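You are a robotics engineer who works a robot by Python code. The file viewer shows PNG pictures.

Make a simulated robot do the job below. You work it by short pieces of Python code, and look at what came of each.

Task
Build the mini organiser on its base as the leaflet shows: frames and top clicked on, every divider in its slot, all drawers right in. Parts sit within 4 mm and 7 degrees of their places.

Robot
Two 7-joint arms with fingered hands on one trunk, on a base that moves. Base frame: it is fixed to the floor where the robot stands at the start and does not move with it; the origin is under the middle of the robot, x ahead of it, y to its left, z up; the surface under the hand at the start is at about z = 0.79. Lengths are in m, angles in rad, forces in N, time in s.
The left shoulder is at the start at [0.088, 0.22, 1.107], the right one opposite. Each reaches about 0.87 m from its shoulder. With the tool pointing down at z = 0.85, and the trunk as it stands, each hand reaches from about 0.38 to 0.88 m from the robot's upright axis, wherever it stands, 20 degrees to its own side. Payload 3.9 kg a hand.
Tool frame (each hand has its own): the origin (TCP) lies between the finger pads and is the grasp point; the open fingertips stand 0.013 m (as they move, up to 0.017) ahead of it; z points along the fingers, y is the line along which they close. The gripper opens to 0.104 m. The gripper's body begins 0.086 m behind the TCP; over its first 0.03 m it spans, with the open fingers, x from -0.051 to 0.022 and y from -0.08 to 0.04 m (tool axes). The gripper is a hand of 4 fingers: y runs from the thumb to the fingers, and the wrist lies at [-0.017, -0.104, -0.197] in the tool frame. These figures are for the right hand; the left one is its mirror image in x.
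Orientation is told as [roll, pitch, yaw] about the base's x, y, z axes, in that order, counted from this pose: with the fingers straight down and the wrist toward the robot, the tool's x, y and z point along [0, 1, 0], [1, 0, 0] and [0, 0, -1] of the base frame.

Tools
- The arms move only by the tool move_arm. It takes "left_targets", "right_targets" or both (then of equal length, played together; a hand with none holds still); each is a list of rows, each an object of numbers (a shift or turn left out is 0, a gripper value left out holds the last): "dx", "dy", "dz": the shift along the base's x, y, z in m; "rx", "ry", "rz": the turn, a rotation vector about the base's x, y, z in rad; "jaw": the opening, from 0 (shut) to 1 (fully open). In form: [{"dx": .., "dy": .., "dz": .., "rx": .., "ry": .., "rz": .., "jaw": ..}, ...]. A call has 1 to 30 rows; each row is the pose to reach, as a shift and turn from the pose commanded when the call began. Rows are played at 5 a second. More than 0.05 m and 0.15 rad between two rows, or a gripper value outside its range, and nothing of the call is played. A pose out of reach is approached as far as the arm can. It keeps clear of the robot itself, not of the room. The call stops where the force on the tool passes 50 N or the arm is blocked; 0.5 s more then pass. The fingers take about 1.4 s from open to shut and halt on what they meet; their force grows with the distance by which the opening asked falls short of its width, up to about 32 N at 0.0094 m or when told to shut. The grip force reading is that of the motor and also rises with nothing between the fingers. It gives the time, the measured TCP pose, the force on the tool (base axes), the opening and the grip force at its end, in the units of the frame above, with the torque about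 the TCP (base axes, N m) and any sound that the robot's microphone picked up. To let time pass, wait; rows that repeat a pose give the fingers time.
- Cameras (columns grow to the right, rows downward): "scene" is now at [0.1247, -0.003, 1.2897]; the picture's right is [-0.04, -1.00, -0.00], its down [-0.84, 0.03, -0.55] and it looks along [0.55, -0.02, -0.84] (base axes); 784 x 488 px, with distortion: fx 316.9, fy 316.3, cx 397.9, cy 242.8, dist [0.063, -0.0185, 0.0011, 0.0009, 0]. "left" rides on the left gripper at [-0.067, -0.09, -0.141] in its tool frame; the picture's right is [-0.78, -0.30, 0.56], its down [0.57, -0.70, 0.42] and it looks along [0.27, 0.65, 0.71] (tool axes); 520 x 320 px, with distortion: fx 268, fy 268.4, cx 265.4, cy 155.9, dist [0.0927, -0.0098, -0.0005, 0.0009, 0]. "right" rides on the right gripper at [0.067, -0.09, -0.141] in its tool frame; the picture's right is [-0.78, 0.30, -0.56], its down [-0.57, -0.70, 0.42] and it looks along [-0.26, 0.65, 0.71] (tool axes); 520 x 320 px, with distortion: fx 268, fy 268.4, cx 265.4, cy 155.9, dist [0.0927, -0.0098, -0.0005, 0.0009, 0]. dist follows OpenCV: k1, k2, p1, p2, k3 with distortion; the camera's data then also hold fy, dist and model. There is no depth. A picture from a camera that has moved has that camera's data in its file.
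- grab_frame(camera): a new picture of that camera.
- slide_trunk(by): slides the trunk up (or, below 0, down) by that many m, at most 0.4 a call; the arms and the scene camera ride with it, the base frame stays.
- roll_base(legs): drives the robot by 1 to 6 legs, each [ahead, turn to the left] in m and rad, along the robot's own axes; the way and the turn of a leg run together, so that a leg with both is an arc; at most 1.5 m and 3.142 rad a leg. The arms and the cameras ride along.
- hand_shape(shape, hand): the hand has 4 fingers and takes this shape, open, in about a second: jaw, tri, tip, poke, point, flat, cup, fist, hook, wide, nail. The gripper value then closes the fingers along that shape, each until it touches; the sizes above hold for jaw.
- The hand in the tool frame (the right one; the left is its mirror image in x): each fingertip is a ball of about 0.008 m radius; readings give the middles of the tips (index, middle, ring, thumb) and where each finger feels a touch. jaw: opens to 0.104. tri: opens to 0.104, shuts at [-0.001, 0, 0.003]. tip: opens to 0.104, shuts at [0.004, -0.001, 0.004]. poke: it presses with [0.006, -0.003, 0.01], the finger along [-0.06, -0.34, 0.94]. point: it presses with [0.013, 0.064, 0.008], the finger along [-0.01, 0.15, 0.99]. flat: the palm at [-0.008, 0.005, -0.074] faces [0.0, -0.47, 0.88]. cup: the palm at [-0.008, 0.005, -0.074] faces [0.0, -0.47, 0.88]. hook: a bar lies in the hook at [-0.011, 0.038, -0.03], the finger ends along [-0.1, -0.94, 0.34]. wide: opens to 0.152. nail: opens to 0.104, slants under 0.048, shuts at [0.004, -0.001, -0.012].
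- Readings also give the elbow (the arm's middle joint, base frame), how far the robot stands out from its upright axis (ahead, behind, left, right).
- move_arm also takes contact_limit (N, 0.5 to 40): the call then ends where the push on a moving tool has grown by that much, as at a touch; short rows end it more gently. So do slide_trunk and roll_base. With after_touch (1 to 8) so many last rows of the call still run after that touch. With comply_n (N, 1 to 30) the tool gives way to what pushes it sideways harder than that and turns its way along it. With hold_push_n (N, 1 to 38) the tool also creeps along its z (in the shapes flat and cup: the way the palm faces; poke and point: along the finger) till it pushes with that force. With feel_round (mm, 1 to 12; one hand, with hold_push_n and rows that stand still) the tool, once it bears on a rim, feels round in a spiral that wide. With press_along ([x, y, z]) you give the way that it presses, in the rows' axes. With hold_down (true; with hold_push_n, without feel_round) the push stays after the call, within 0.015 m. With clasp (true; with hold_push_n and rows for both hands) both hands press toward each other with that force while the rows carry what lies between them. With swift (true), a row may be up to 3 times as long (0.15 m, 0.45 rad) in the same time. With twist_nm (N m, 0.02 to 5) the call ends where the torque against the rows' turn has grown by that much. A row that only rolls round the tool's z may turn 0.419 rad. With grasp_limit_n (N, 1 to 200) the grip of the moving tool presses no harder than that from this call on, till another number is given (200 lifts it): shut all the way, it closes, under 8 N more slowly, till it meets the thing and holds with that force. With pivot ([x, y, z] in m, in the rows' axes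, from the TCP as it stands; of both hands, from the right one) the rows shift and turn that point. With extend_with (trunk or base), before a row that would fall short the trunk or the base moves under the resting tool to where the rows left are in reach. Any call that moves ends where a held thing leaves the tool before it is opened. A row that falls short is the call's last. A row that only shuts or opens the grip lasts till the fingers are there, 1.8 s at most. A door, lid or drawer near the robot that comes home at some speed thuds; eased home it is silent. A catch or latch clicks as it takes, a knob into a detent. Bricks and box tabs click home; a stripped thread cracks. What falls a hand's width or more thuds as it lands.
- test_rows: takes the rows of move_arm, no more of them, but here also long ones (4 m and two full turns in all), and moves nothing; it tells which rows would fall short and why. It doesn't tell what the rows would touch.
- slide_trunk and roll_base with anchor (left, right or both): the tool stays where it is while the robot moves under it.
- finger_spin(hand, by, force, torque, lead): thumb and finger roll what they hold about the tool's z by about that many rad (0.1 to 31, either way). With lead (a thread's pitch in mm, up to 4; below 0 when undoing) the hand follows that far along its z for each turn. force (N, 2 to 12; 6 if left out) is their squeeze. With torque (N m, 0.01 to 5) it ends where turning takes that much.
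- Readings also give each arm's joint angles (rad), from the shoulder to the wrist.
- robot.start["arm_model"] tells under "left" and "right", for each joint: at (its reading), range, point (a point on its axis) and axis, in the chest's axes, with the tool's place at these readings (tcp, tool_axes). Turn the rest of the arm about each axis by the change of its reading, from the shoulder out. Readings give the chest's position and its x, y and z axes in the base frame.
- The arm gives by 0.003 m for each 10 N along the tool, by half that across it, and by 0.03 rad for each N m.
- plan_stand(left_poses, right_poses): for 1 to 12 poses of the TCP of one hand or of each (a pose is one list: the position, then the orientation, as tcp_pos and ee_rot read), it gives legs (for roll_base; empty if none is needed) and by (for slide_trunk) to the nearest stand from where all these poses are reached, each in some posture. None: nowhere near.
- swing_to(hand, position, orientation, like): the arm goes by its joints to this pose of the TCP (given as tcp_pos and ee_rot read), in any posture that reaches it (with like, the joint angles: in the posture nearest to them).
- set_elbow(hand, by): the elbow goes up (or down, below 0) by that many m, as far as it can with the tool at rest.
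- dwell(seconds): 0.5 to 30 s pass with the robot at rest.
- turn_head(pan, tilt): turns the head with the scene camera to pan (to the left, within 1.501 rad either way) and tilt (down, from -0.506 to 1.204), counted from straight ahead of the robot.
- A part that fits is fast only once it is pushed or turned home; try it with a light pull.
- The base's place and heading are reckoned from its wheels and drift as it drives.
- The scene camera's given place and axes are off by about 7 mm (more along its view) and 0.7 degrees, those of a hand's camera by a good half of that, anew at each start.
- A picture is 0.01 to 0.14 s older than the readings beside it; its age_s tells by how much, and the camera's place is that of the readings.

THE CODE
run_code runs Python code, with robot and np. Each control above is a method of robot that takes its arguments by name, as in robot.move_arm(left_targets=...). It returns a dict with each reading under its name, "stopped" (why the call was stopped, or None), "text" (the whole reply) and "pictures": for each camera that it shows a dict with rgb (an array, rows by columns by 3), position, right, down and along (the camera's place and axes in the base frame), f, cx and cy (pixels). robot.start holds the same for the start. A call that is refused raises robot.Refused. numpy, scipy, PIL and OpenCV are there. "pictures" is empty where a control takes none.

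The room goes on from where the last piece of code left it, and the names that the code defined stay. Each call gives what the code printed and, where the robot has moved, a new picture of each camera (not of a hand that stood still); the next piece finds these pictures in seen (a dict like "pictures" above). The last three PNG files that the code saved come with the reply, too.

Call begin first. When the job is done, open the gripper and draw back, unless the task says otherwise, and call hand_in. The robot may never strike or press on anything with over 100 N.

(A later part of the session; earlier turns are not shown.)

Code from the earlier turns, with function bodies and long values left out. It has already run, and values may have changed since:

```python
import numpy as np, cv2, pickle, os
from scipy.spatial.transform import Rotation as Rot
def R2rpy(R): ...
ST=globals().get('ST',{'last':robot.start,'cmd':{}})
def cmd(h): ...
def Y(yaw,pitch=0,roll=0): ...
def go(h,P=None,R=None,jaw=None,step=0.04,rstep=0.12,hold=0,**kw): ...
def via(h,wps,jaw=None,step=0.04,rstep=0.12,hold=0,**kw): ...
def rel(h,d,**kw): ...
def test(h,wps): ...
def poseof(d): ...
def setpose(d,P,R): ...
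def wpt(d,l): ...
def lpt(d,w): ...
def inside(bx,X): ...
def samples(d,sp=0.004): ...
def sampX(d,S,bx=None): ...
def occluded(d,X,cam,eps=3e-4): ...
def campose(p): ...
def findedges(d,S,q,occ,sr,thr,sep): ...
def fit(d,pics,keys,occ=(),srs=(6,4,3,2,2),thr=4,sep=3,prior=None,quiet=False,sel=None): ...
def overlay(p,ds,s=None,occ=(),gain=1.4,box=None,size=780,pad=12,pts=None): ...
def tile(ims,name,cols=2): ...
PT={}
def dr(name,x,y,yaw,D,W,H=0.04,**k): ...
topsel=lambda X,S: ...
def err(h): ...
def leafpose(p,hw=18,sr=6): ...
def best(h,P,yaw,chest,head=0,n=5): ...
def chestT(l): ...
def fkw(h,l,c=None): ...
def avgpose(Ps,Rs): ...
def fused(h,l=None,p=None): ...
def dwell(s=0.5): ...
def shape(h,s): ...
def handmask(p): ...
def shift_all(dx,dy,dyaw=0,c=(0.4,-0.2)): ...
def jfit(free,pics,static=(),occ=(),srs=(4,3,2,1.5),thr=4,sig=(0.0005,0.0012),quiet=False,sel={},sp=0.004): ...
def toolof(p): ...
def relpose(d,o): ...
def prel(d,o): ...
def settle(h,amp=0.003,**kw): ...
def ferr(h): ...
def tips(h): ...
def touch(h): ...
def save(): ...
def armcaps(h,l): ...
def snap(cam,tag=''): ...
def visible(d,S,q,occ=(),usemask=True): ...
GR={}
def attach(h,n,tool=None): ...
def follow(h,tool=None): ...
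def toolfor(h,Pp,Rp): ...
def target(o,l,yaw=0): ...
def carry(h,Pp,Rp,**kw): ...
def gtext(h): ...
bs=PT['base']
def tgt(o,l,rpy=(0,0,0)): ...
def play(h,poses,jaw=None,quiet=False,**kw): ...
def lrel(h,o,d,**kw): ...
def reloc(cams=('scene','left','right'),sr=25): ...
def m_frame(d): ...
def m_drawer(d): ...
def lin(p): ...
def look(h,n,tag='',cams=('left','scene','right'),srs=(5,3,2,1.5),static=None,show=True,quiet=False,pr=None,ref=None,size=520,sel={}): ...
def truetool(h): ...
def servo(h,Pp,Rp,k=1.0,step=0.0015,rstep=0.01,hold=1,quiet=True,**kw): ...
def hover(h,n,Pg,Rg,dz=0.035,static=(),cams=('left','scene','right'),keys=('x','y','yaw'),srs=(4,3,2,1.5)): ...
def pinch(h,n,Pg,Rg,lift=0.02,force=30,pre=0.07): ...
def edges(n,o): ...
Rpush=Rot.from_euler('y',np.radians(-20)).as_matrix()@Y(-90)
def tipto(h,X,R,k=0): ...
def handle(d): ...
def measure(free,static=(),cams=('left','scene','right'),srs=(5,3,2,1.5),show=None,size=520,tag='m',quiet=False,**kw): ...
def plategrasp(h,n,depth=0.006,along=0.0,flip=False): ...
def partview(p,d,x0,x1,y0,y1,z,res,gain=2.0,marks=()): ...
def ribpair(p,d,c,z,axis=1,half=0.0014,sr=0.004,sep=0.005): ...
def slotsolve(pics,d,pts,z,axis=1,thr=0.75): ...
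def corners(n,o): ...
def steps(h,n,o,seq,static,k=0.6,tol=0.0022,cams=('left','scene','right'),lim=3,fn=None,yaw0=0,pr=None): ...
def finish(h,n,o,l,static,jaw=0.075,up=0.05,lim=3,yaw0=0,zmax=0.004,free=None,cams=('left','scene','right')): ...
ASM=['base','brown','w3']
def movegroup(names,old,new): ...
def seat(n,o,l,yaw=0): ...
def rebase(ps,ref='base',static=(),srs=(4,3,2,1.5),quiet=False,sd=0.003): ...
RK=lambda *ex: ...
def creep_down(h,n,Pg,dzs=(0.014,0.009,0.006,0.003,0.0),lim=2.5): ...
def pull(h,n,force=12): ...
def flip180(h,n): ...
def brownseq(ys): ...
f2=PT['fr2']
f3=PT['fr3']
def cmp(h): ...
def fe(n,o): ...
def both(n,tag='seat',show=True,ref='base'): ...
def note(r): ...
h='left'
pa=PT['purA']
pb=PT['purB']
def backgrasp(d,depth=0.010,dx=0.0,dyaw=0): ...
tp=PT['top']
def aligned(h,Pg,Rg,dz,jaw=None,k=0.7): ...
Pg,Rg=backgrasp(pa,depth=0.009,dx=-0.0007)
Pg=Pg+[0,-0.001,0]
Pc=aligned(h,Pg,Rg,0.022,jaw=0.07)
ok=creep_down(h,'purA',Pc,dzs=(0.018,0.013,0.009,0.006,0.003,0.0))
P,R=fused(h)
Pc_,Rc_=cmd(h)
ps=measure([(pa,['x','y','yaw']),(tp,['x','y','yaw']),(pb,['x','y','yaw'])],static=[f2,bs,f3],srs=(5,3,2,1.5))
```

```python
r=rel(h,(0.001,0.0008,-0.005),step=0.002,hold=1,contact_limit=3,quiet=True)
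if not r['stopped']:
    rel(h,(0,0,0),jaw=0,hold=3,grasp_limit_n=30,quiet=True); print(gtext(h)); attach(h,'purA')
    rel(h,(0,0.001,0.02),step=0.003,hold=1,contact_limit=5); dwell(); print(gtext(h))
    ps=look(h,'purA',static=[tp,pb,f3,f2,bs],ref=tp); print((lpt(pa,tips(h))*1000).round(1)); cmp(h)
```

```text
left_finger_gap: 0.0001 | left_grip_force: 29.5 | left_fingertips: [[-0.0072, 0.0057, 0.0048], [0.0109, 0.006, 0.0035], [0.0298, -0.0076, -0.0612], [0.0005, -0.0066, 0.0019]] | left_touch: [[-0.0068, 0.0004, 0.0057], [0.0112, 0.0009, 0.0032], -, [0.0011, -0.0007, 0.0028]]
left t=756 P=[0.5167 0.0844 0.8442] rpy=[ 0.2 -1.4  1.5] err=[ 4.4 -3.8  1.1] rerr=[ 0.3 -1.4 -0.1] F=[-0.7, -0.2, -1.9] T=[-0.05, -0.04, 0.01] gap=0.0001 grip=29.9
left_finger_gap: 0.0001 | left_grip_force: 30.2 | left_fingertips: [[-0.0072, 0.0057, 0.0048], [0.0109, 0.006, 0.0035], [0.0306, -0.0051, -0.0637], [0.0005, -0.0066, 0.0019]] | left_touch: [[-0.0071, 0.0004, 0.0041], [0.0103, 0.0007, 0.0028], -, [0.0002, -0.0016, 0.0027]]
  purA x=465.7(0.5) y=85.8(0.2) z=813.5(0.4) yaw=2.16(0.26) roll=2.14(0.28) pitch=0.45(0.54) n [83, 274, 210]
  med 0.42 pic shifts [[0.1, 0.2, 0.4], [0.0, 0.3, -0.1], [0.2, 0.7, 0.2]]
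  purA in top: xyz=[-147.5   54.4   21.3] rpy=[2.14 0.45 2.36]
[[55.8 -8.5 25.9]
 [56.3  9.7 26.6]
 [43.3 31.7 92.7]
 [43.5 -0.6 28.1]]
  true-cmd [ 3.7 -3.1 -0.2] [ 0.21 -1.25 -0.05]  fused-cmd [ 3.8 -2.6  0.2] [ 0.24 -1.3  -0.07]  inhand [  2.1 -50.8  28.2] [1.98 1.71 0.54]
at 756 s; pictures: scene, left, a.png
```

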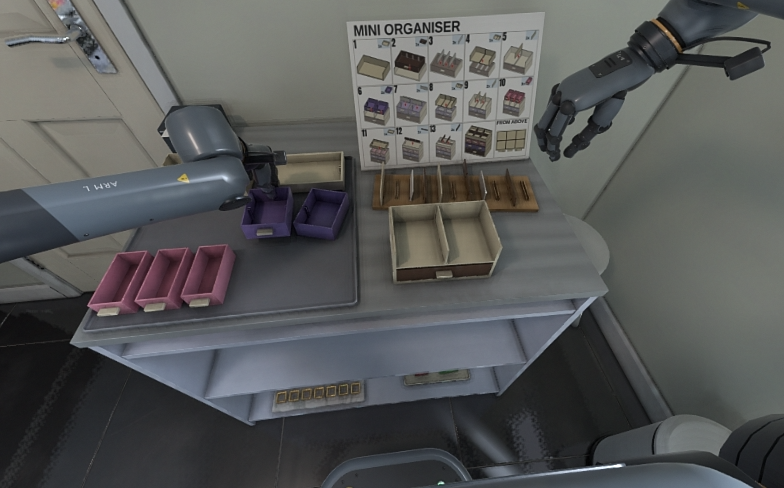

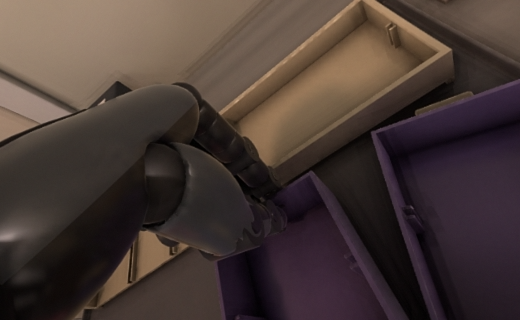

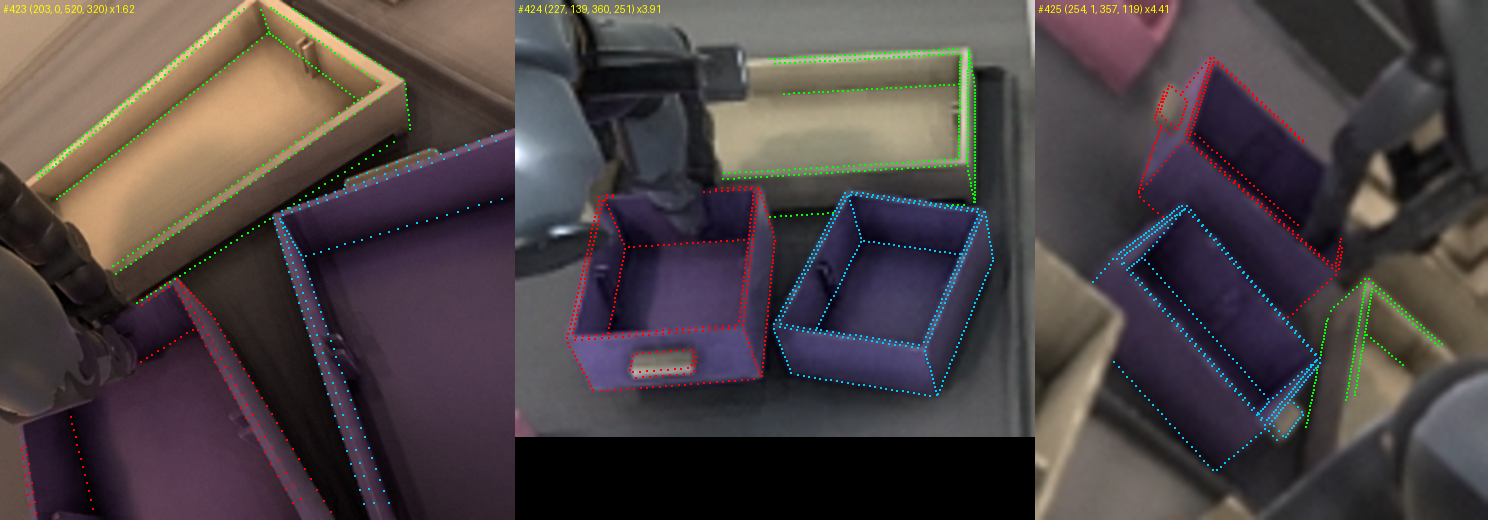

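```python
def bring(h,n,o,l,rpy=(0,0,0),zc=0.92,mid=(),step=0.025,rstep=0.05):
    d=PT[n]; Pt,Rt=tgt(o,l,rpy)
    wps=[toolfor(h,np.array([d['x'],d['y'],zc]),poseof(d)[1])]+[toolfor(h,*m) for m in mid]+[toolfor(h,np.r_[Pt[:2],max(zc,Pt[2])],Rt),toolfor(h,Pt,Rt)]
    t=test(h,wps)
    if not t.startswith('every'): print(t[:600]); return False
    r=go(h,*wps[0],step=0.015,quiet=True); r=via(h,wps[1:],step=step,rstep=rstep,hold=1); settle(h,0.002); dwell(); print(gtext(h)); return not r['stopped']
XD=-0.0432
st=[f2,bs,PT['b3']]+RK('s1')
if bring(h,'purA',f2,(XD,0.0435,0.066),zc=0.91):
    ps=look(h,'purA',static=st,ref=f2); edges('purA',f2); cmp(h)
```

```text
left t=762 P=[ 0.3646 -0.2028  0.9327] rpy=[-1.9 -2.8 -1.9] err=[ 4.9 -3.7  0.9] rerr=[-0.  -1.  -0.2] F=[0.1, -0.4, -0.5] T=[0.02, -0.06, 0.0] gap=0.0001 grip=29.9
left_finger_gap: 0.0001 | left_grip_force: 29.9 | left_fingertips: [[-0.0066, 0.0066, 0.0048], [0.0109, 0.006, 0.0035], [0.0292, -0.0042, -0.0644], [0.0005, -0.0066, 0.0019]] | left_touch: [[-0.0074, 0.0009, 0.0051], [0.0107, 0.0009, 0.0026], -, [0.0007, -0.0015, 0.0036]]
  purA x=313.7(0.5) y=-202.7(0.2) z=902.3(0.4) yaw=-0.85(0.21) roll=-1.58(0.27) pitch=-0.29(0.54) n [91, 207, 123]
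  med 0.36 pic shifts [[0.4, 0.3, -0.2], [0.1, 0.3, 0.1], [0.1, 0.3, -0.0]]
  purA in fr2: xyz=[-39.2  37.3  66.3] rpy=[-1.58 -0.29  0.36]
     left edge y,z [[76.6, 64.9], [77.3, 65.4]] right edge [[-2.6, 67.1], [-2.0, 67.6]]
  true-cmd [ 4.5 -4.7  0.2] [-0.03 -0.94 -0.21]  fused-cmd [ 5.3 -4.8  0.5] [-0.01 -0.95 -0.21]  inhand [  0.3 -51.8  27.3] [0.43 2.35 1.13]
at 765 s; pictures: scene, left, a.png
```

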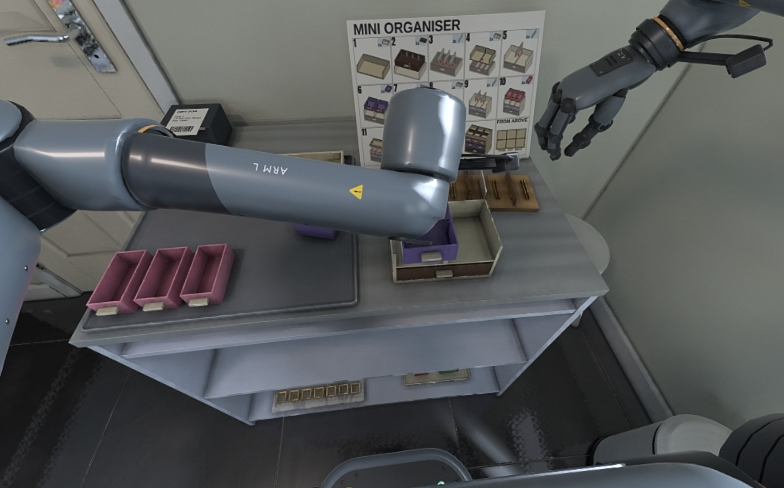

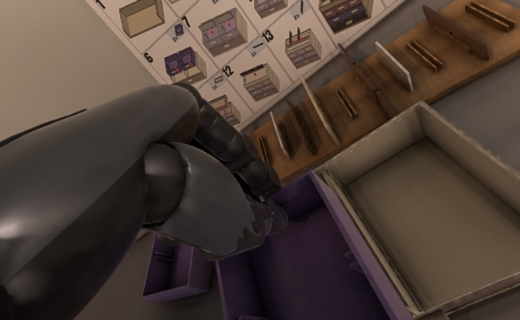

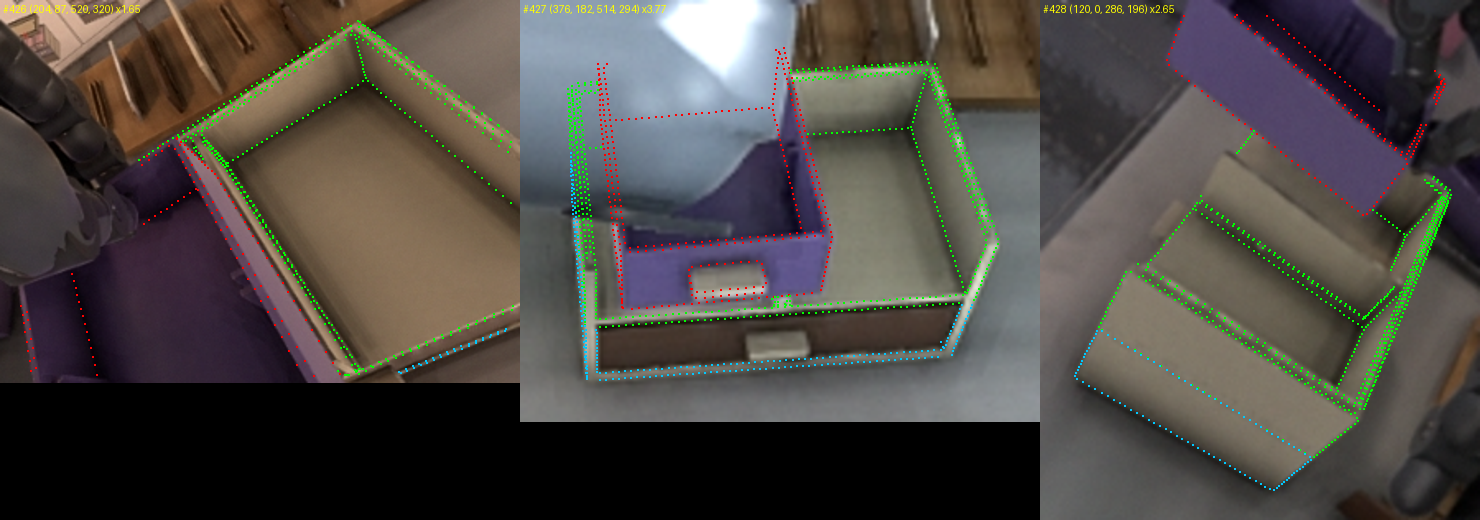

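```python
def fe(n,o): edges(n,o); cmp(h)
ok=steps(h,'purA',f2,[((XD,0.0433,0.061),(0,0,0)),((XD,0.0433,0.056),(0,0,0)),((XD,0.0433,0.0525),(0,0,0))],st,k=0.9,fn=fe)
```

```text
purA in fr2: xyz=[-42.4  42.3  60.8] rpy=[-0.07 -0.51  0.14]
     left edge y,z [[81.8, 60.3], [82.0, 61.2]] right edge [[2.5, 60.4], [2.8, 61.3]]
  true-cmd [ 4.7 -5.   0.1] [-0.05 -0.98  0.07]  fused-cmd [ 5.1 -4.5  0.5] [-0.03 -0.99  0.05]  inhand [  0.3 -51.8  27.4] [0.38 1.97 1.02]
     slip in hand z [ 0.4 -0.3] F [0.5, 0.3, -1.2] T [0.01, -0.01, -0.01]
  purA in fr2: xyz=[-43.1  43.9  55.1] rpy=[-0.    0.29 -0.22]
     left edge y,z [[83.8, 55.4], [83.4, 54.9]] right edge [[4.5, 55.4], [4.1, 54.9]]
  true-cmd [ 4.4 -4.1 -0.8] [-0.08 -0.96 -0.25]  fused-cmd [ 4.9 -3.2 -0.4] [ 0.02 -0.97 -0.18]  inhand [  0.3 -51.9  27.4] [0.41 2.33 1.11]
     slip in hand z [-0.3  0.3] F [-0.7, 0.2, 0.2] T [0.01, -0.01, -0.02]
  purA in fr2: xyz=[-42.4  42.3  53. ] rpy=[-0.08 -0.25  0.24]
     left edge y,z [[81.7, 52.7], [82.2, 53.1]] right edge [[2.5, 52.8], [2.9, 53.2]]
  true-cmd [ 4.6 -4.4 -0. ] [-0.12 -1.04  0.05]  fused-cmd [ 4.9 -3.6  0.5] [-0.04 -1.01  0.11]  inhand [  0.3 -51.9  27.4] [0.38 2.26 1.08]
     slip in hand z [ 0.1 -0. ] F [0.3, -0.2, -0.3] T [0.02, -0.06, 0.03]
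at 769 s; pictures: scene, left, a.png
```

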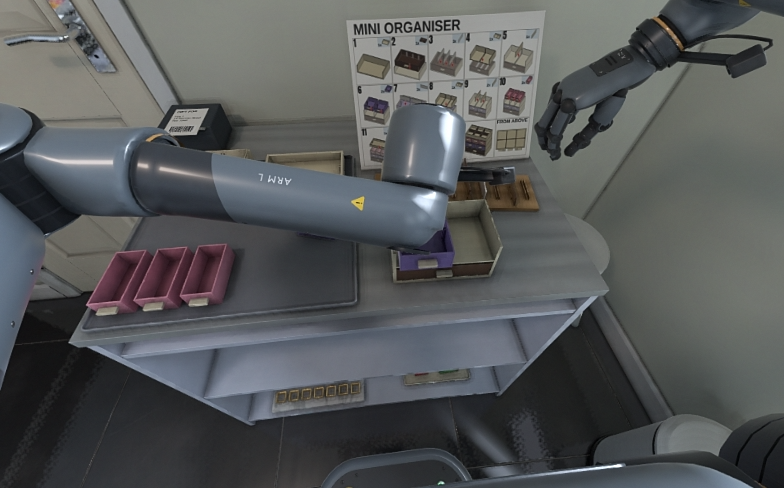

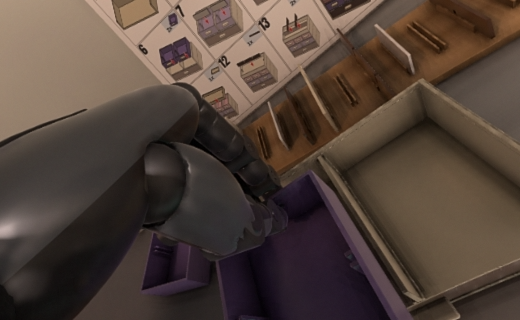

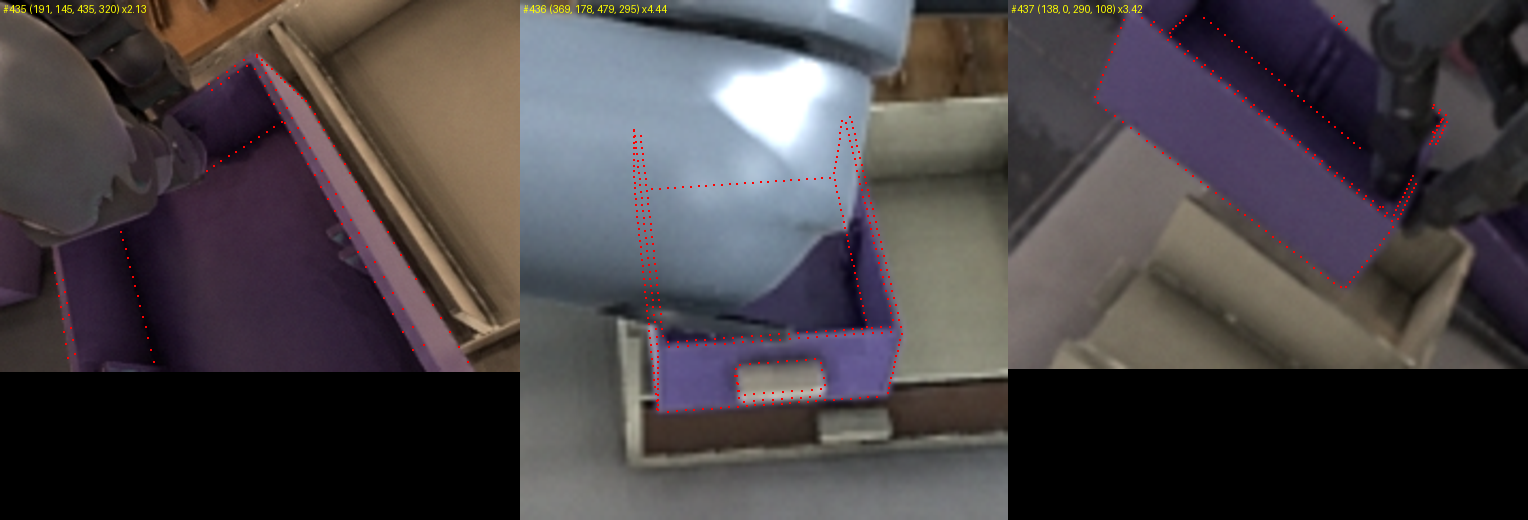

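```python
OFF={}
def servo(h,Pp,Rp,k=1.0,step=0.0015,rstep=0.01,hold=1,quiet=True,a=0.4,**kw):
    Pn,Rn=truetool(h); Pt,Rt=toolfor(h,Pp,Rp); Pc,Rc=cmd(h)
    e=np.r_[Pc-Pn,Rot.from_matrix(Rc@Rn.T).as_rotvec()]
    o=OFF.get(h)
    if o is None or np.linalg.norm(o[1]-Pc)>0.0005 or o[2]!=GR[h][0]: E=e*np.array([.85,.85,.5,.85,.85,.7])
    else: E=(1-a)*o[0]+a*e
    r=go(h,Pt+E[:3],Rot.from_rotvec(E[3:]).as_matrix()@Rt,step=step,rstep=rstep,hold=hold,quiet=quiet,**kw); follow(h)
    OFF[h]=(E,cmd(h)[0].copy(),GR[h][0]); return r
OFF[h]=(np.r_[-0.0046,0.0043,0.0002,np.radians([0.08,1.0,0.05])],cmd(h)[0].copy(),'purA')
ok=steps(h,'purA',f2,[((XD,0.0433,z),(0,0,0)) for z in (0.049,0.045,0.040,0.032)]+[((XD,0.0440,z),(0,0,0)) for z in (0.024,0.017)],st,fn=fe)
```

```text
purA in fr2: xyz=[-44.   44.3  48.5] rpy=[ 0.85 -0.26 -0.28]
     left edge y,z [[84.2, 48.9], [83.7, 49.3]] right edge [[4.9, 47.7], [4.4, 48.2]]
  true-cmd [ 3.6 -4.3 -0. ] [-0.12 -1.33  0.24]  fused-cmd [ 4.6 -4.2  0.6] [-0.11 -1.31  0.29]  inhand [  1.5 -51.8  27.7] [1.23 2.32 0.55]
     slip in hand z [0.3 0.4] F [0.1, 0.1, -1.6] T [0.01, -0.04, 0.02]
  purA in fr2: xyz=[-43.6  44.1  44.7] rpy=[ 0.42  0.37 -0.21]
     left edge y,z [[83.9, 45.3], [83.5, 44.6]] right edge [[4.6, 44.7], [4.3, 44.0]]
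  true-cmd [ 3.9 -4.1 -0.4] [ 0.27 -1.   -0.25]  fused-cmd [ 4.4 -3.5 -0.1] [ 0.29 -1.01 -0.25]  inhand [  1.5 -51.8  27.9] [1.28 2.54 0.68]
     slip in hand z [-0.   0.4] F [0.4, 0.4, -0.4] T [0.03, 0.0, 0.03]
  purA in fr2: xyz=[-43.2  43.5  39.5] rpy=[-0.28 -0.28 -0.23]
     left edge y,z [[83.4, 39.1], [82.9, 39.6]] right edge [[4.1, 39.5], [3.7, 40.0]]
  true-cmd [ 4.  -3.9 -0.7] [-0.07 -1.17 -0.19]  fused-cmd [ 4.7 -3.3 -0.2] [-0.06 -1.2  -0.2 ]  inhand [  1.4 -51.8  27.8] [1.11 2.35 0.58]
     slip in hand z [ 0.1 -0.2] F [0.5, -0.7, -0.6] T [-0.02, -0.03, 0.02]
  purA in fr2: xyz=[-42.2  43.5  32.9] rpy=[0.28 0.25 0.13]
     left edge y,z [[83.0, 33.3], [83.2, 32.9]] right edge [[3.7, 32.9], [4.0, 32.5]]
  true-cmd [ 5.3 -4.1  0.6] [ 0.17 -1.09 -0.03]  fused-cmd [ 5.4 -3.9  0.5] [ 0.19 -1.07 -0.04]  inhand [  1.5 -52.   27.9] [1.22 2.56 0.65]
     slip in hand z [-0.1  0.3] F [0.3, -0.2, -0.4] T [0.03, 0.01, -0.04]
  purA in fr2: xyz=[-44.1  44.3  24.4] rpy=[0.51 0.15 0.56]
     left edge y,z [[83.5, 24.9], [84.5, 24.6]] right edge [[4.2, 24.2], [5.2, 23.9]]
  true-cmd [ 4.  -3.2  0.1] [ 0.31 -0.86  0.07]  fused-cmd [ 4.2 -3.   0.2] [ 0.32 -0.85  0.05]  inhand [  0.9 -52.1  27.9] [1.51 2.45 1.06]
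     slip in hand z [ 0.1 -0.1] F [0.0, 0.4, -0.5] T [0.0, -0.03, -0.02]
  purA in fr2: xyz=[-43.6  43.4  18.1] rpy=[-0.22 -0.15 -0.02]
     left edge y,z [[83.1, 17.8], [83.0, 18.1]] right edge [[3.8, 18.1], [3.8, 18.4]]
  true-cmd [ 4.  -4.1  0.7] [ 0.21 -0.83  0.02]  fused-cmd [ 4.8 -3.7  1. ] [ 0.21 -0.85  0.06]  inhand [  0.7 -52.1  27.6] [1.25 2.12 1.  ]
     slip in hand z [ 0.  -0.5] F [0.6, -0.7, -0.2] T [-0.02, -0.07, -0.01]
at 778 s; pictures: scene, left, a.png
```

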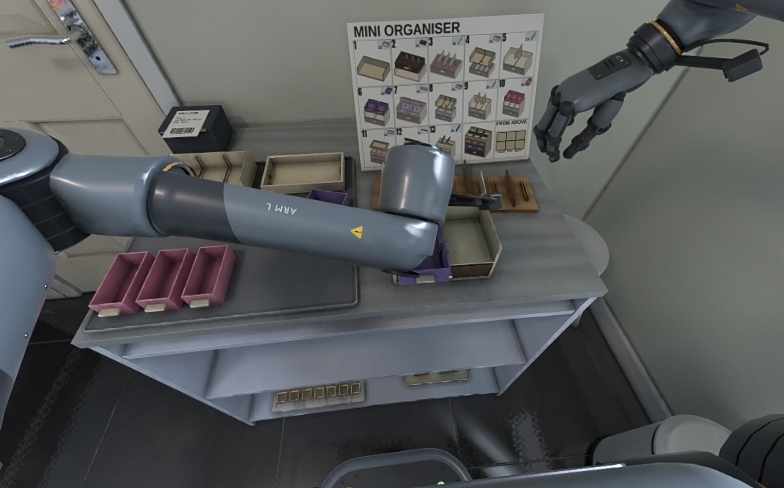

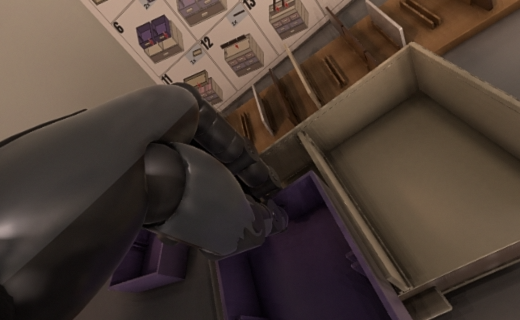

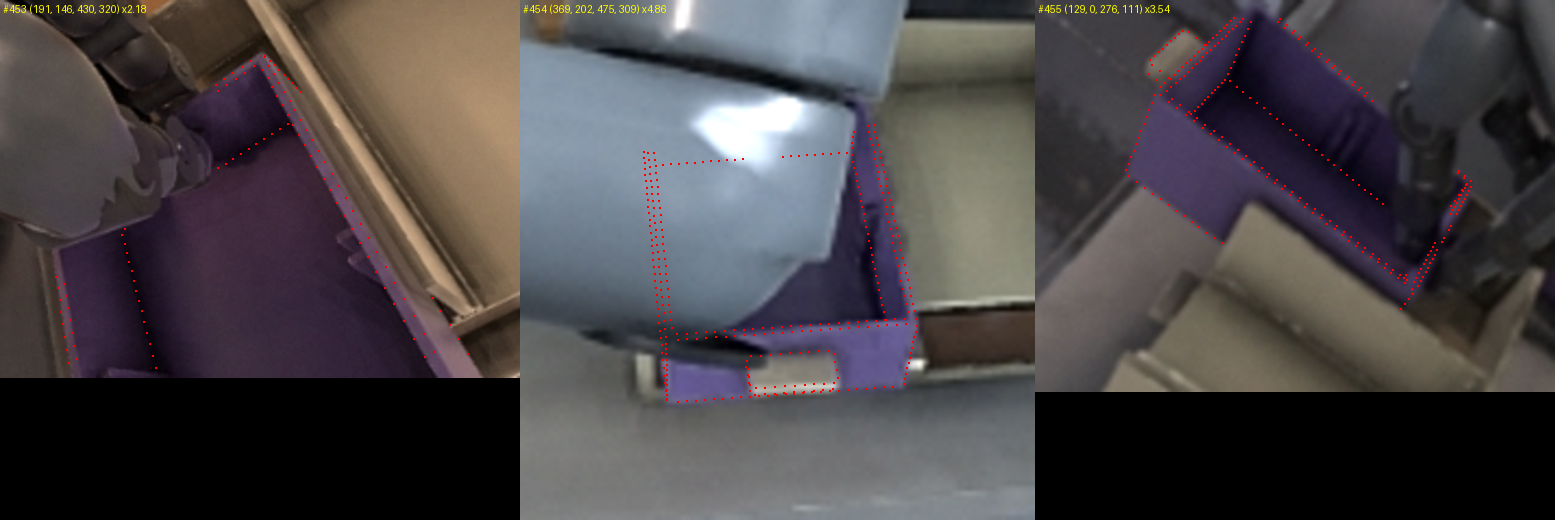

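```python
ok=steps(h,'purA',f2,[((XD,0.0447,z),(0,0,0)) for z in (0.0135,0.0105,0.008)],st,fn=fe); print(gtext(h))
```

```text
purA in fr2: xyz=[-42.8  44.6  13.2] rpy=[-0.73  0.39 -0.82]
     left edge y,z [[84.9, 13.1], [83.5, 12.4]] right edge [[5.7, 14.1], [4.2, 13.4]]
  true-cmd [ 4.9 -4.6  0.2] [-0.07 -1.11 -0.03]  fused-cmd [ 5.5 -3.7  0.4] [-0.01 -1.1   0.03]  inhand [  1.5 -52.5  27.6] [0.73 2.71 0.21]
     slip in hand z [-0.6  0.5] F [0.9, 0.2, -0.3] T [-0.02, -0.02, 0.0]
  purA in fr2: xyz=[-42.9  44.9  10.2] rpy=[ 0.05 -0.03 -0.13]
     left edge y,z [[84.6, 10.3], [84.4, 10.3]] right edge [[5.4, 10.2], [5.2, 10.2]]
  true-cmd [ 4.8 -4.3  0.1] [ 0.15 -1.22 -0.26]  fused-cmd [ 5.4 -4.   0.5] [ 0.15 -1.22 -0.26]  inhand [  1.5 -52.6  27.5] [0.71 2.89 0.33]
     slip in hand z [-0.3  0. ] F [0.2, -0.7, 0.3] T [-0.01, -0.04, -0.02]
  purA in fr2: xyz=[-43.3  45.    6.4] rpy=[0.07 0.33 0.02]
     left edge y,z [[84.6, 6.8], [84.7, 6.2]] right edge [[5.4, 6.7], [5.4, 6.1]]
  true-cmd [ 4.8 -4.  -1.5] [ 0.18 -1.12 -0.26]  fused-cmd [ 5.3 -3.1 -1.1] [ 0.19 -1.11 -0.25]  inhand [  1.4 -52.9  27.3] [0.71 3.25 0.51]
     slip in hand z [-0.5  0.1] F [-1.0, 0.3, 0.1] T [-0.02, -0.06, 0.01]
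left_finger_gap: 0.0001 | left_grip_force: 30.0 | left_fingertips: [[-0.0064, 0.0049, 0.0039], [0.0109, 0.006, 0.0035], [0.0292, -0.0042, -0.0644], [0.0003, -0.0072, 0.0033]] | left_touch: [[-0.0072, 0.001, 0.0041], [0.0104, 0.0009, 0.0029], -, [0.0003, -0.0026, 0.0032]]
at 781 s; pictures: scene, left, a.png
```

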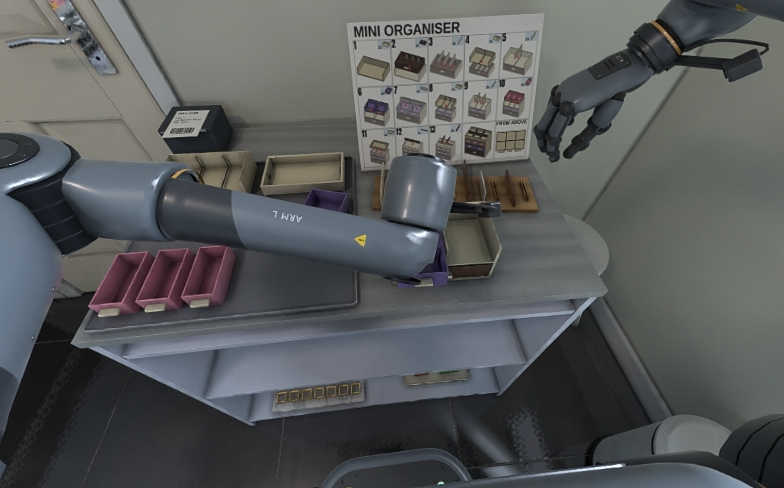

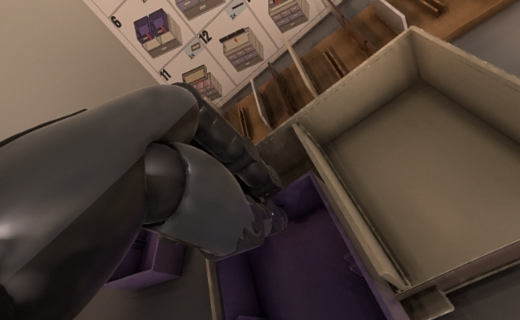

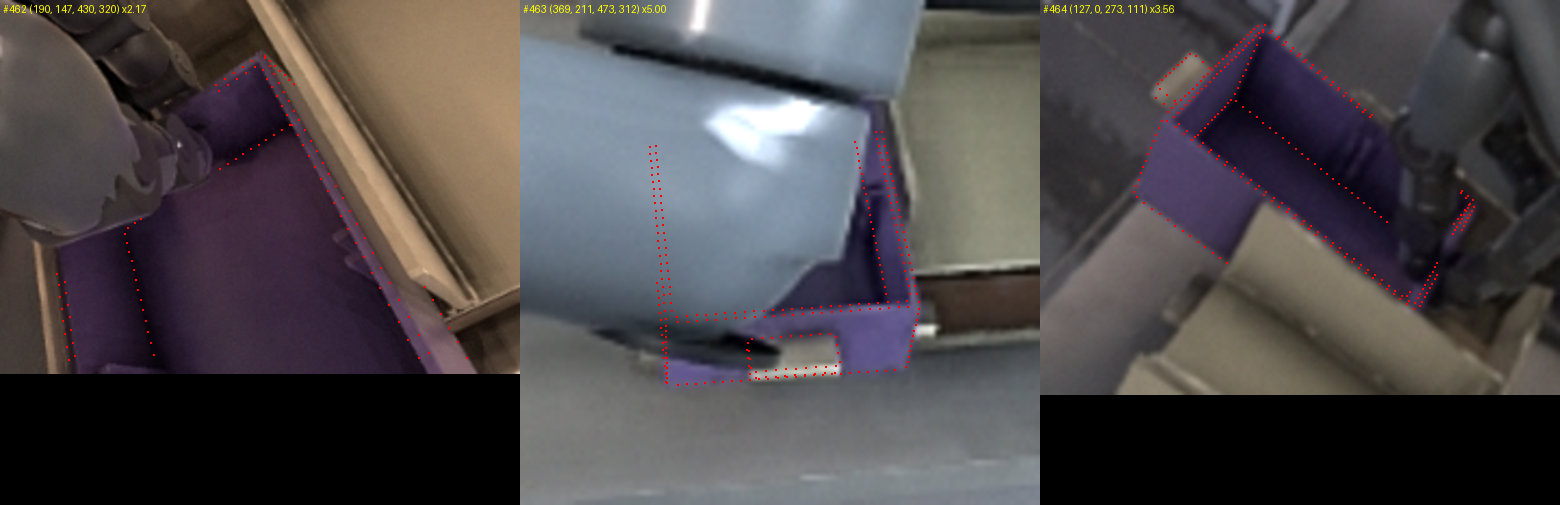

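```python
rel(h,(0,0,0),jaw=0.05,hold=3,quiet=True); GR.pop(h); print(gtext(h))
r=rel(h,(0.002,0,0.016),step=0.002,contact_limit=3,quiet=True); print(gtext(h)); rel(h,(0,0,0.05),step=0.01,hold=1); dwell()
pa['z']=f2['z']+0.0065; pa['roll']=pa['pitch']=0
ps=[snap(c,'purA down') for c in ('left','scene','right')]
rebase(ps,'fr2',static=RK('s1'))
jfit([(pa,['x','y','z','yaw','roll','pitch'])],ps,static=st,occ=PT.values(),srs=(4,3,2,1.5)); prel(pa,f2)
tile([overlay(p,[pa,f2],occ=PT.values(),size=520) for p in ps],'a.png',3)
print(R2rpy(Rpush), Rpush.round(2))
```

```text
left_finger_gap: 0.0069 | left_grip_force: 0.1 | left_fingertips: [[-0.0082, 0.0108, 0.0041], [0.0108, 0.0111, 0.0044], [0.0302, -0.0067, -0.0544], [0.001, -0.0125, 0.0021]]
left_finger_gap: 0.0069 | left_grip_force: 0.1 | left_fingertips: [[-0.0082, 0.0108, 0.0041], [0.0108, 0.0111, 0.0044], [0.03, -0.0077, -0.0542], [0.001, -0.0125, 0.0021]]
left t=786 P=[ 0.3641 -0.1975  0.9386] rpy=[-0.6 -2.9 -1.7] err=[ 5.7 -3.9 -1.3] rerr=[ 0.2 -1.1 -0.3] F=[0.0, 0.5, -1.1] T=[0.0, -0.01, -0.02] gap=0.0069 grip=0.1
  fr2 x=352.0(0.4) y=-240.8(0.2) yaw=-1.06(0.14) n [421, 412, 577]
  med 0.41 pic shifts [[0.2, -0.1, -0.3], [-0.1, 0.2, 0.0], [0.2, 0.2, 0.0]]
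  purA x=310.4(0.3) y=-195.0(0.3) z=842.5(0.4) yaw=-1.47(0.27) roll=0.33(0.44) pitch=0.23(0.49) n [124, 268, 234]
  med 0.39 pic shifts [[0.2, -0.0, -0.3], [-0.0, 0.2, 0.0], [0.1, 0.3, 0.0]]
  purA in fr2: xyz=[-42.4  45.1   6.5] rpy=[ 0.33  0.23 -0.41]
[ 0.3491  0.     -1.5708] [[ 0.94  0.    0.34]
 [ 0.   -1.    0.  ]
 [ 0.34  0.   -0.94]]
at 787 s; pictures: scene, left, a.png
```

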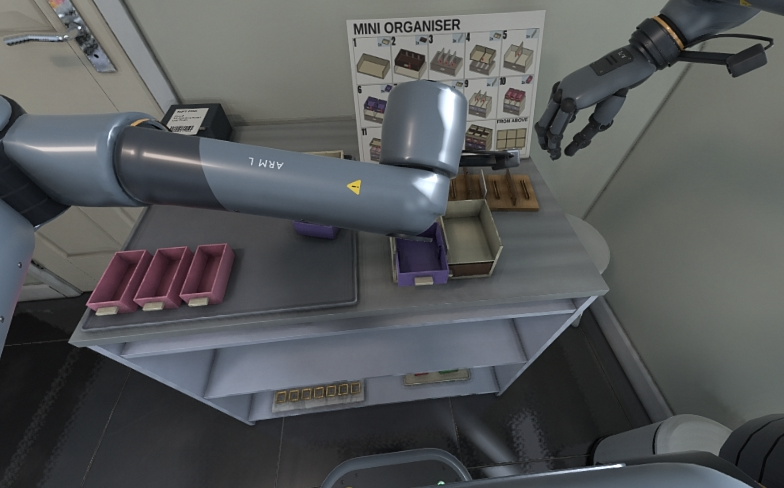

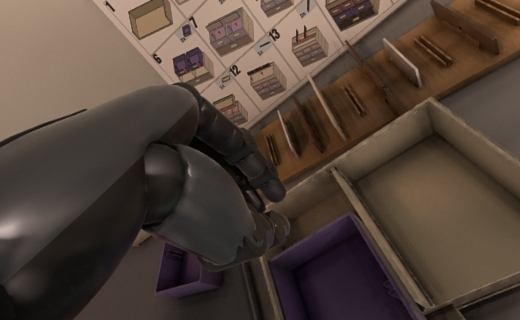

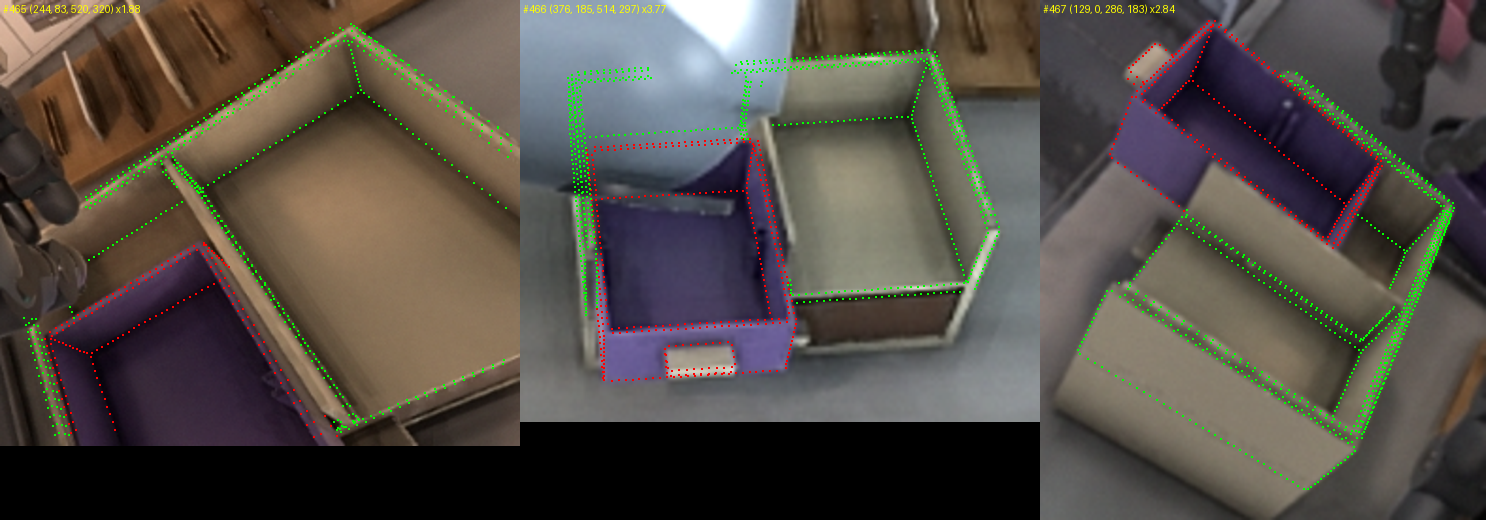

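```python
ASM.append('purA'); save()
RpushR=Rot.from_euler('y',np.radians(-20)).as_matrix()@Y(90)
Hd=handle(pa); print(Hd)
print('push R:',test('right',[(np.array([0.26,-0.25,0.97]),RpushR),(Hd+[-0.035,0,0.008],RpushR),(Hd+[0.03,0,0.008],RpushR)])[:400])
Pg,Rg=backgrasp(pb,dyaw=-180); print(Pg)
Pe=wpt(f2,(XD+0.0502,-0.0445,0.0065+0.031))
print('left:',test('left',[(Pg+[0,0,0.12],Rg),(Pg,Rg),(Pg+[0,0,0.14],Rg),(np.array([0.42,-0.02,0.97]),Y(-100)),(np.array([0.40,-0.05,0.97]),Y(-181)),(Pe+[0,0,0.08],Y(-181)),(Pe,Y(-181))])[:900])
Pg2,Rg2=backgrasp(pb)
print('right:',test('right',[(Pg2+[0,-0.1,0.16],Y(120)),(Pg2+[0,0,0.12],Rg2),(Pg2,Rg2),(Pg2+[0,0,0.14],Rg2),(np.array([0.42,-0.1,0.97]),Y(80)),(Pe+[0,0,0.08],Y(-1)),(Pe,Y(-1))])[:900])
```

```text
[ 0.2473 -0.1935  0.866 ]
push R: right hand would fall short: row 1, 2, 3 (row 1: joint 4, 5 at its end (1 is at the shoulder); short by 0.004 m and 0.0 rad; another posture of the arm reaches the last pose; with extend_with the robot looks for a place from which the rows are in reach)
right fingertips at the last pose, as now bent (base frame): [[0.271, -0.181, 0.867], [0.289, -0.181, 0.873], [0.287, -0.2, 0.934], [0.279, -0.205
[ 0.4243 -0.0021  0.8229]
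left: left hand would fall short: row 10, 11 (row 10: the arm would meet the robot's body; short by 0.04 m and 0.0 rad; no clear posture reaches the last pose from here; it does with the base 0.1 m ahead and 0.0 to the left; it does with the tool turned by [-0.017, -0.524, 0.0] rad about the base axes; with extend_with the robot looks for a place from which the rows are in reach)
left fingertips at the last pose, as now bent (base frame): [[0.352, -0.281, 0.87], [0.352, -0.3, 0.87], [0.371, -0.319, 0.928], [0.375, -0.291, 0.871]]
right: right hand would fall short: row 4, 5, 6, 7, 10, 11, 12, 13 (row 4: the arm would meet the other arm; short by 0.032 m and 0.227 rad; the last pose is in reach with the trunk moved by 0.05 m; with extend_with the robot looks for a place from which the rows are in reach)
right fingertips at the last pose, as now bent (base frame): [[0.371, -0.277, 0.869], [0.37, -0.296, 0.869], [0.351, -0.314, 0.927], [0.346, -0.284, 0.87]]
at 787 s; pictures: scene
```

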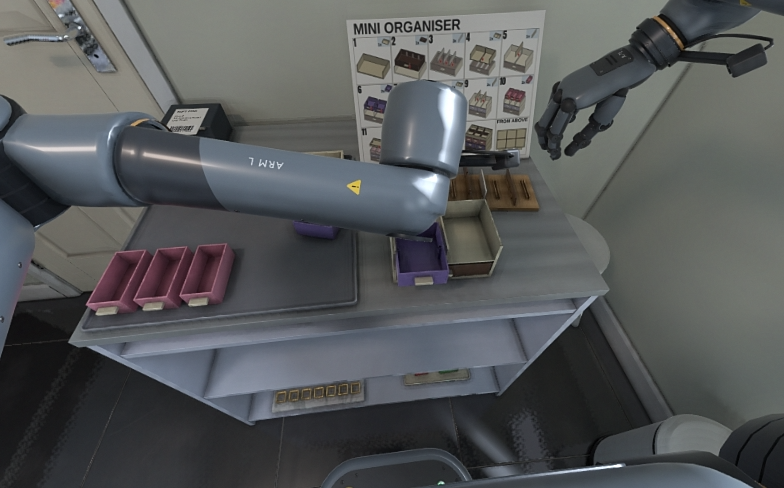

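```python
h='left'
def pushpose(h,d,gap,R=None):
    R=Rpush if R is None else R
    R=Rot.from_euler('z',d['yaw']).as_matrix()@R
    X=handle(d)-poseof(d)[1][:,0]*(0.008+gap)
    return tipto(h,X,R,1),R
rel(h,(0,0,0.05),jaw=0,step=0.015,grasp_limit_n=12,hold=2,quiet=True)
P0,Rq=pushpose(h,pa,0.02); P1,_=pushpose(h,pa,-0.042)
wp=[(np.array([0.30,-0.16,1.0]),Y(-45)),(P0+[0,0,0.12],Rq),(P0+[0,0,0.03],Rq)]
t=test(h,wp+[(P0,Rq),(P1,Rq)]); print(t[:500])
if t.startswith('every'):
    via(h,wp,step=0.02,rstep=0.07,quiet=True); r=go(h,P0,Rq,step=0.005,contact_limit=3,hold=1); settle(h,0.002); dwell()
    ps=measure([(pa,['x','y','yaw'])],static=st,srs=(3,2,1.5),show=[]); prel(pa,f2)
    print('tips rel handle',((tips(h)-handle(pa))*1000).round(1))
    tile([overlay(p,[pa],occ=PT.values(),size=520,pts=tips(h),pad=40) for p in ps],'a.png',3)
```

```text
every row is in reach
left fingertips at the last pose, as now bent (base frame): [[0.269, -0.202, 0.859], [0.286, -0.199, 0.866], [0.281, -0.189, 0.934], [0.275, -0.193, 0.863]]
left t=797 P=[ 0.2133 -0.1957  0.8667] rpy=[ 20.1  -0.9 -91.9] err=[ 5.6 -4.3  1.5] rerr=[-0.9 -0.1 -0.4] F=[-0.2, 0.5, -0.5] T=[-0.01, -0.01, -0.01] gap=0.0 grip=12.1
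  purA x=310.1(0.3) y=-194.5(0.3) yaw=-1.33(0.30) n [92, 102, 241]
  med 0.39 pic shifts [[0.0, -0.2, 0.0], [-0.0, 0.2, 0.1], [0.2, 0.1, -0.1]]
  purA in fr2: xyz=[-42.7  45.5   6.5] rpy=[ 0.33  0.23 -0.27]
tips rel handle [[-40.5  -6.5  -7.5]
 [-22.7  -3.5  -0. ]
 [-28.6   3.3  69.8]
 [-33.    2.   -2.8]]
at 800 s; pictures: scene, left, a.png
```

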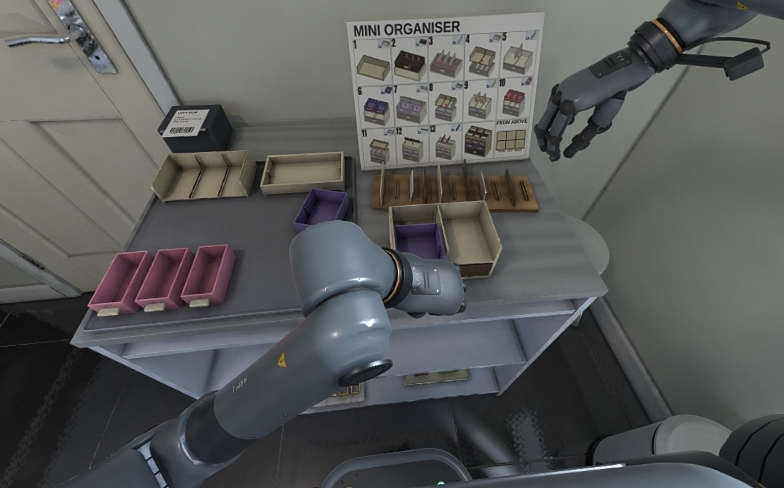

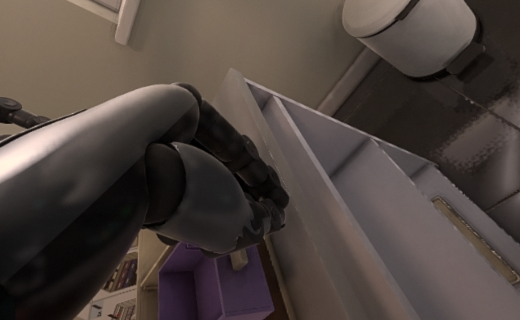

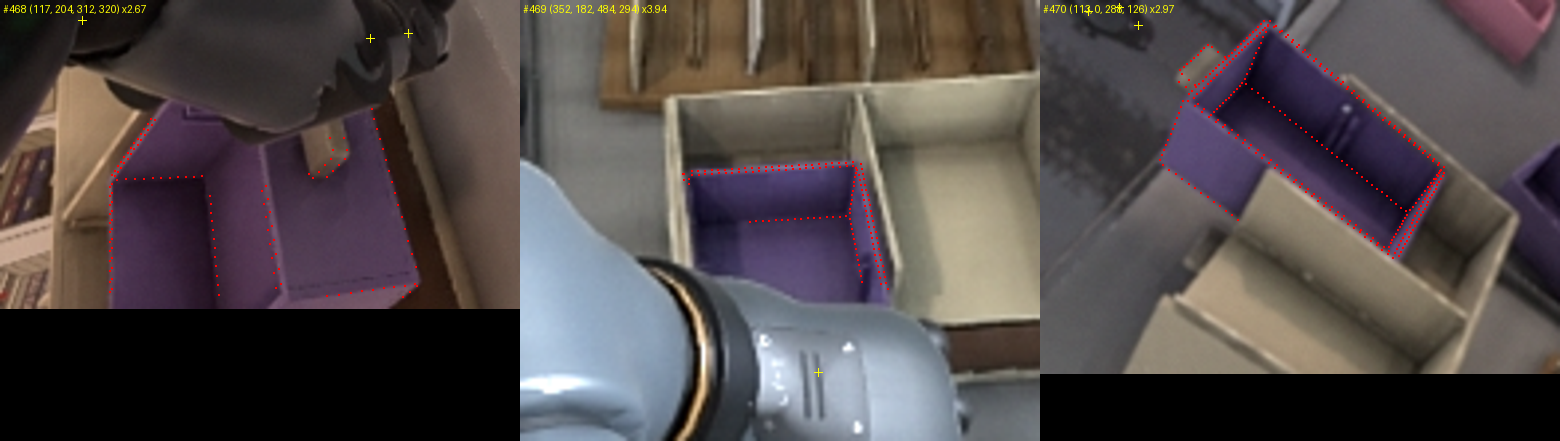

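```python
def pushby(h,n,o,dist,dy=0,dz=0,lim=2.5,static=None):
    d=PT[n]; t0=lpt(d,tips(h)[1])[0]; gap=(-d['D']/2-d['hl'])-(t0+0.008)
    r=lrel(h,o,(dist,dy,dz),step=0.002,contact_limit=lim,hold=2,quiet=True); dwell()
    t1=lpt(d,tips(h)[1])[0]; mv=max(0,t1-t0-gap); P,R=poseof(d); setpose(d,P+R[:,0]*mv,R)
    ps=[snap(c,'push '+n) for c in ('left','scene','right')]
    rebase(ps,o['name'],static=RK('s1'),quiet=False,sd=0.001,srs=(3,2,1.5))
    jfit([(d,['x','y','yaw'])],ps,static=static or st,occ=PT.values(),srs=(5,3,2,1.5),quiet=True); prel(d,o)
    print('  mid tip rel handle',((tips(h)[1]-handle(d))*1000).round(1),ST['last'][h+'_ft_force'],[l for l in ST['last']['text'].split('\n') if l.startswith(h+'_touch')])
    tile([overlay(p,[d,o],occ=PT.values(),size=520,pts=tips(h),pad=20) for p in ps],'a.png',3); return r
lrel(h,f2,(0.008,0.003,-0.001),step=0.003,quiet=True)
r=pushby(h,'purA',f2,0.038)
```

```text
fr2 x=352.1(0.4) y=-240.9(0.3) yaw=-1.15(0.15) n [90, 365, 574]
  med 0.44 pic shifts [[0.0, -0.2, 0.1], [-0.1, 0.1, 0.1], [0.1, 0.1, 0.0]]
  purA in fr2: xyz=[-10.8  45.1   6.4] rpy=[0.33 0.23 0.21]
  mid tip rel handle [-7.2 -0.  -0.5] [-0.7, -0.3, 0.6] []
at 806 s; pictures: scene, left, a.png
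```

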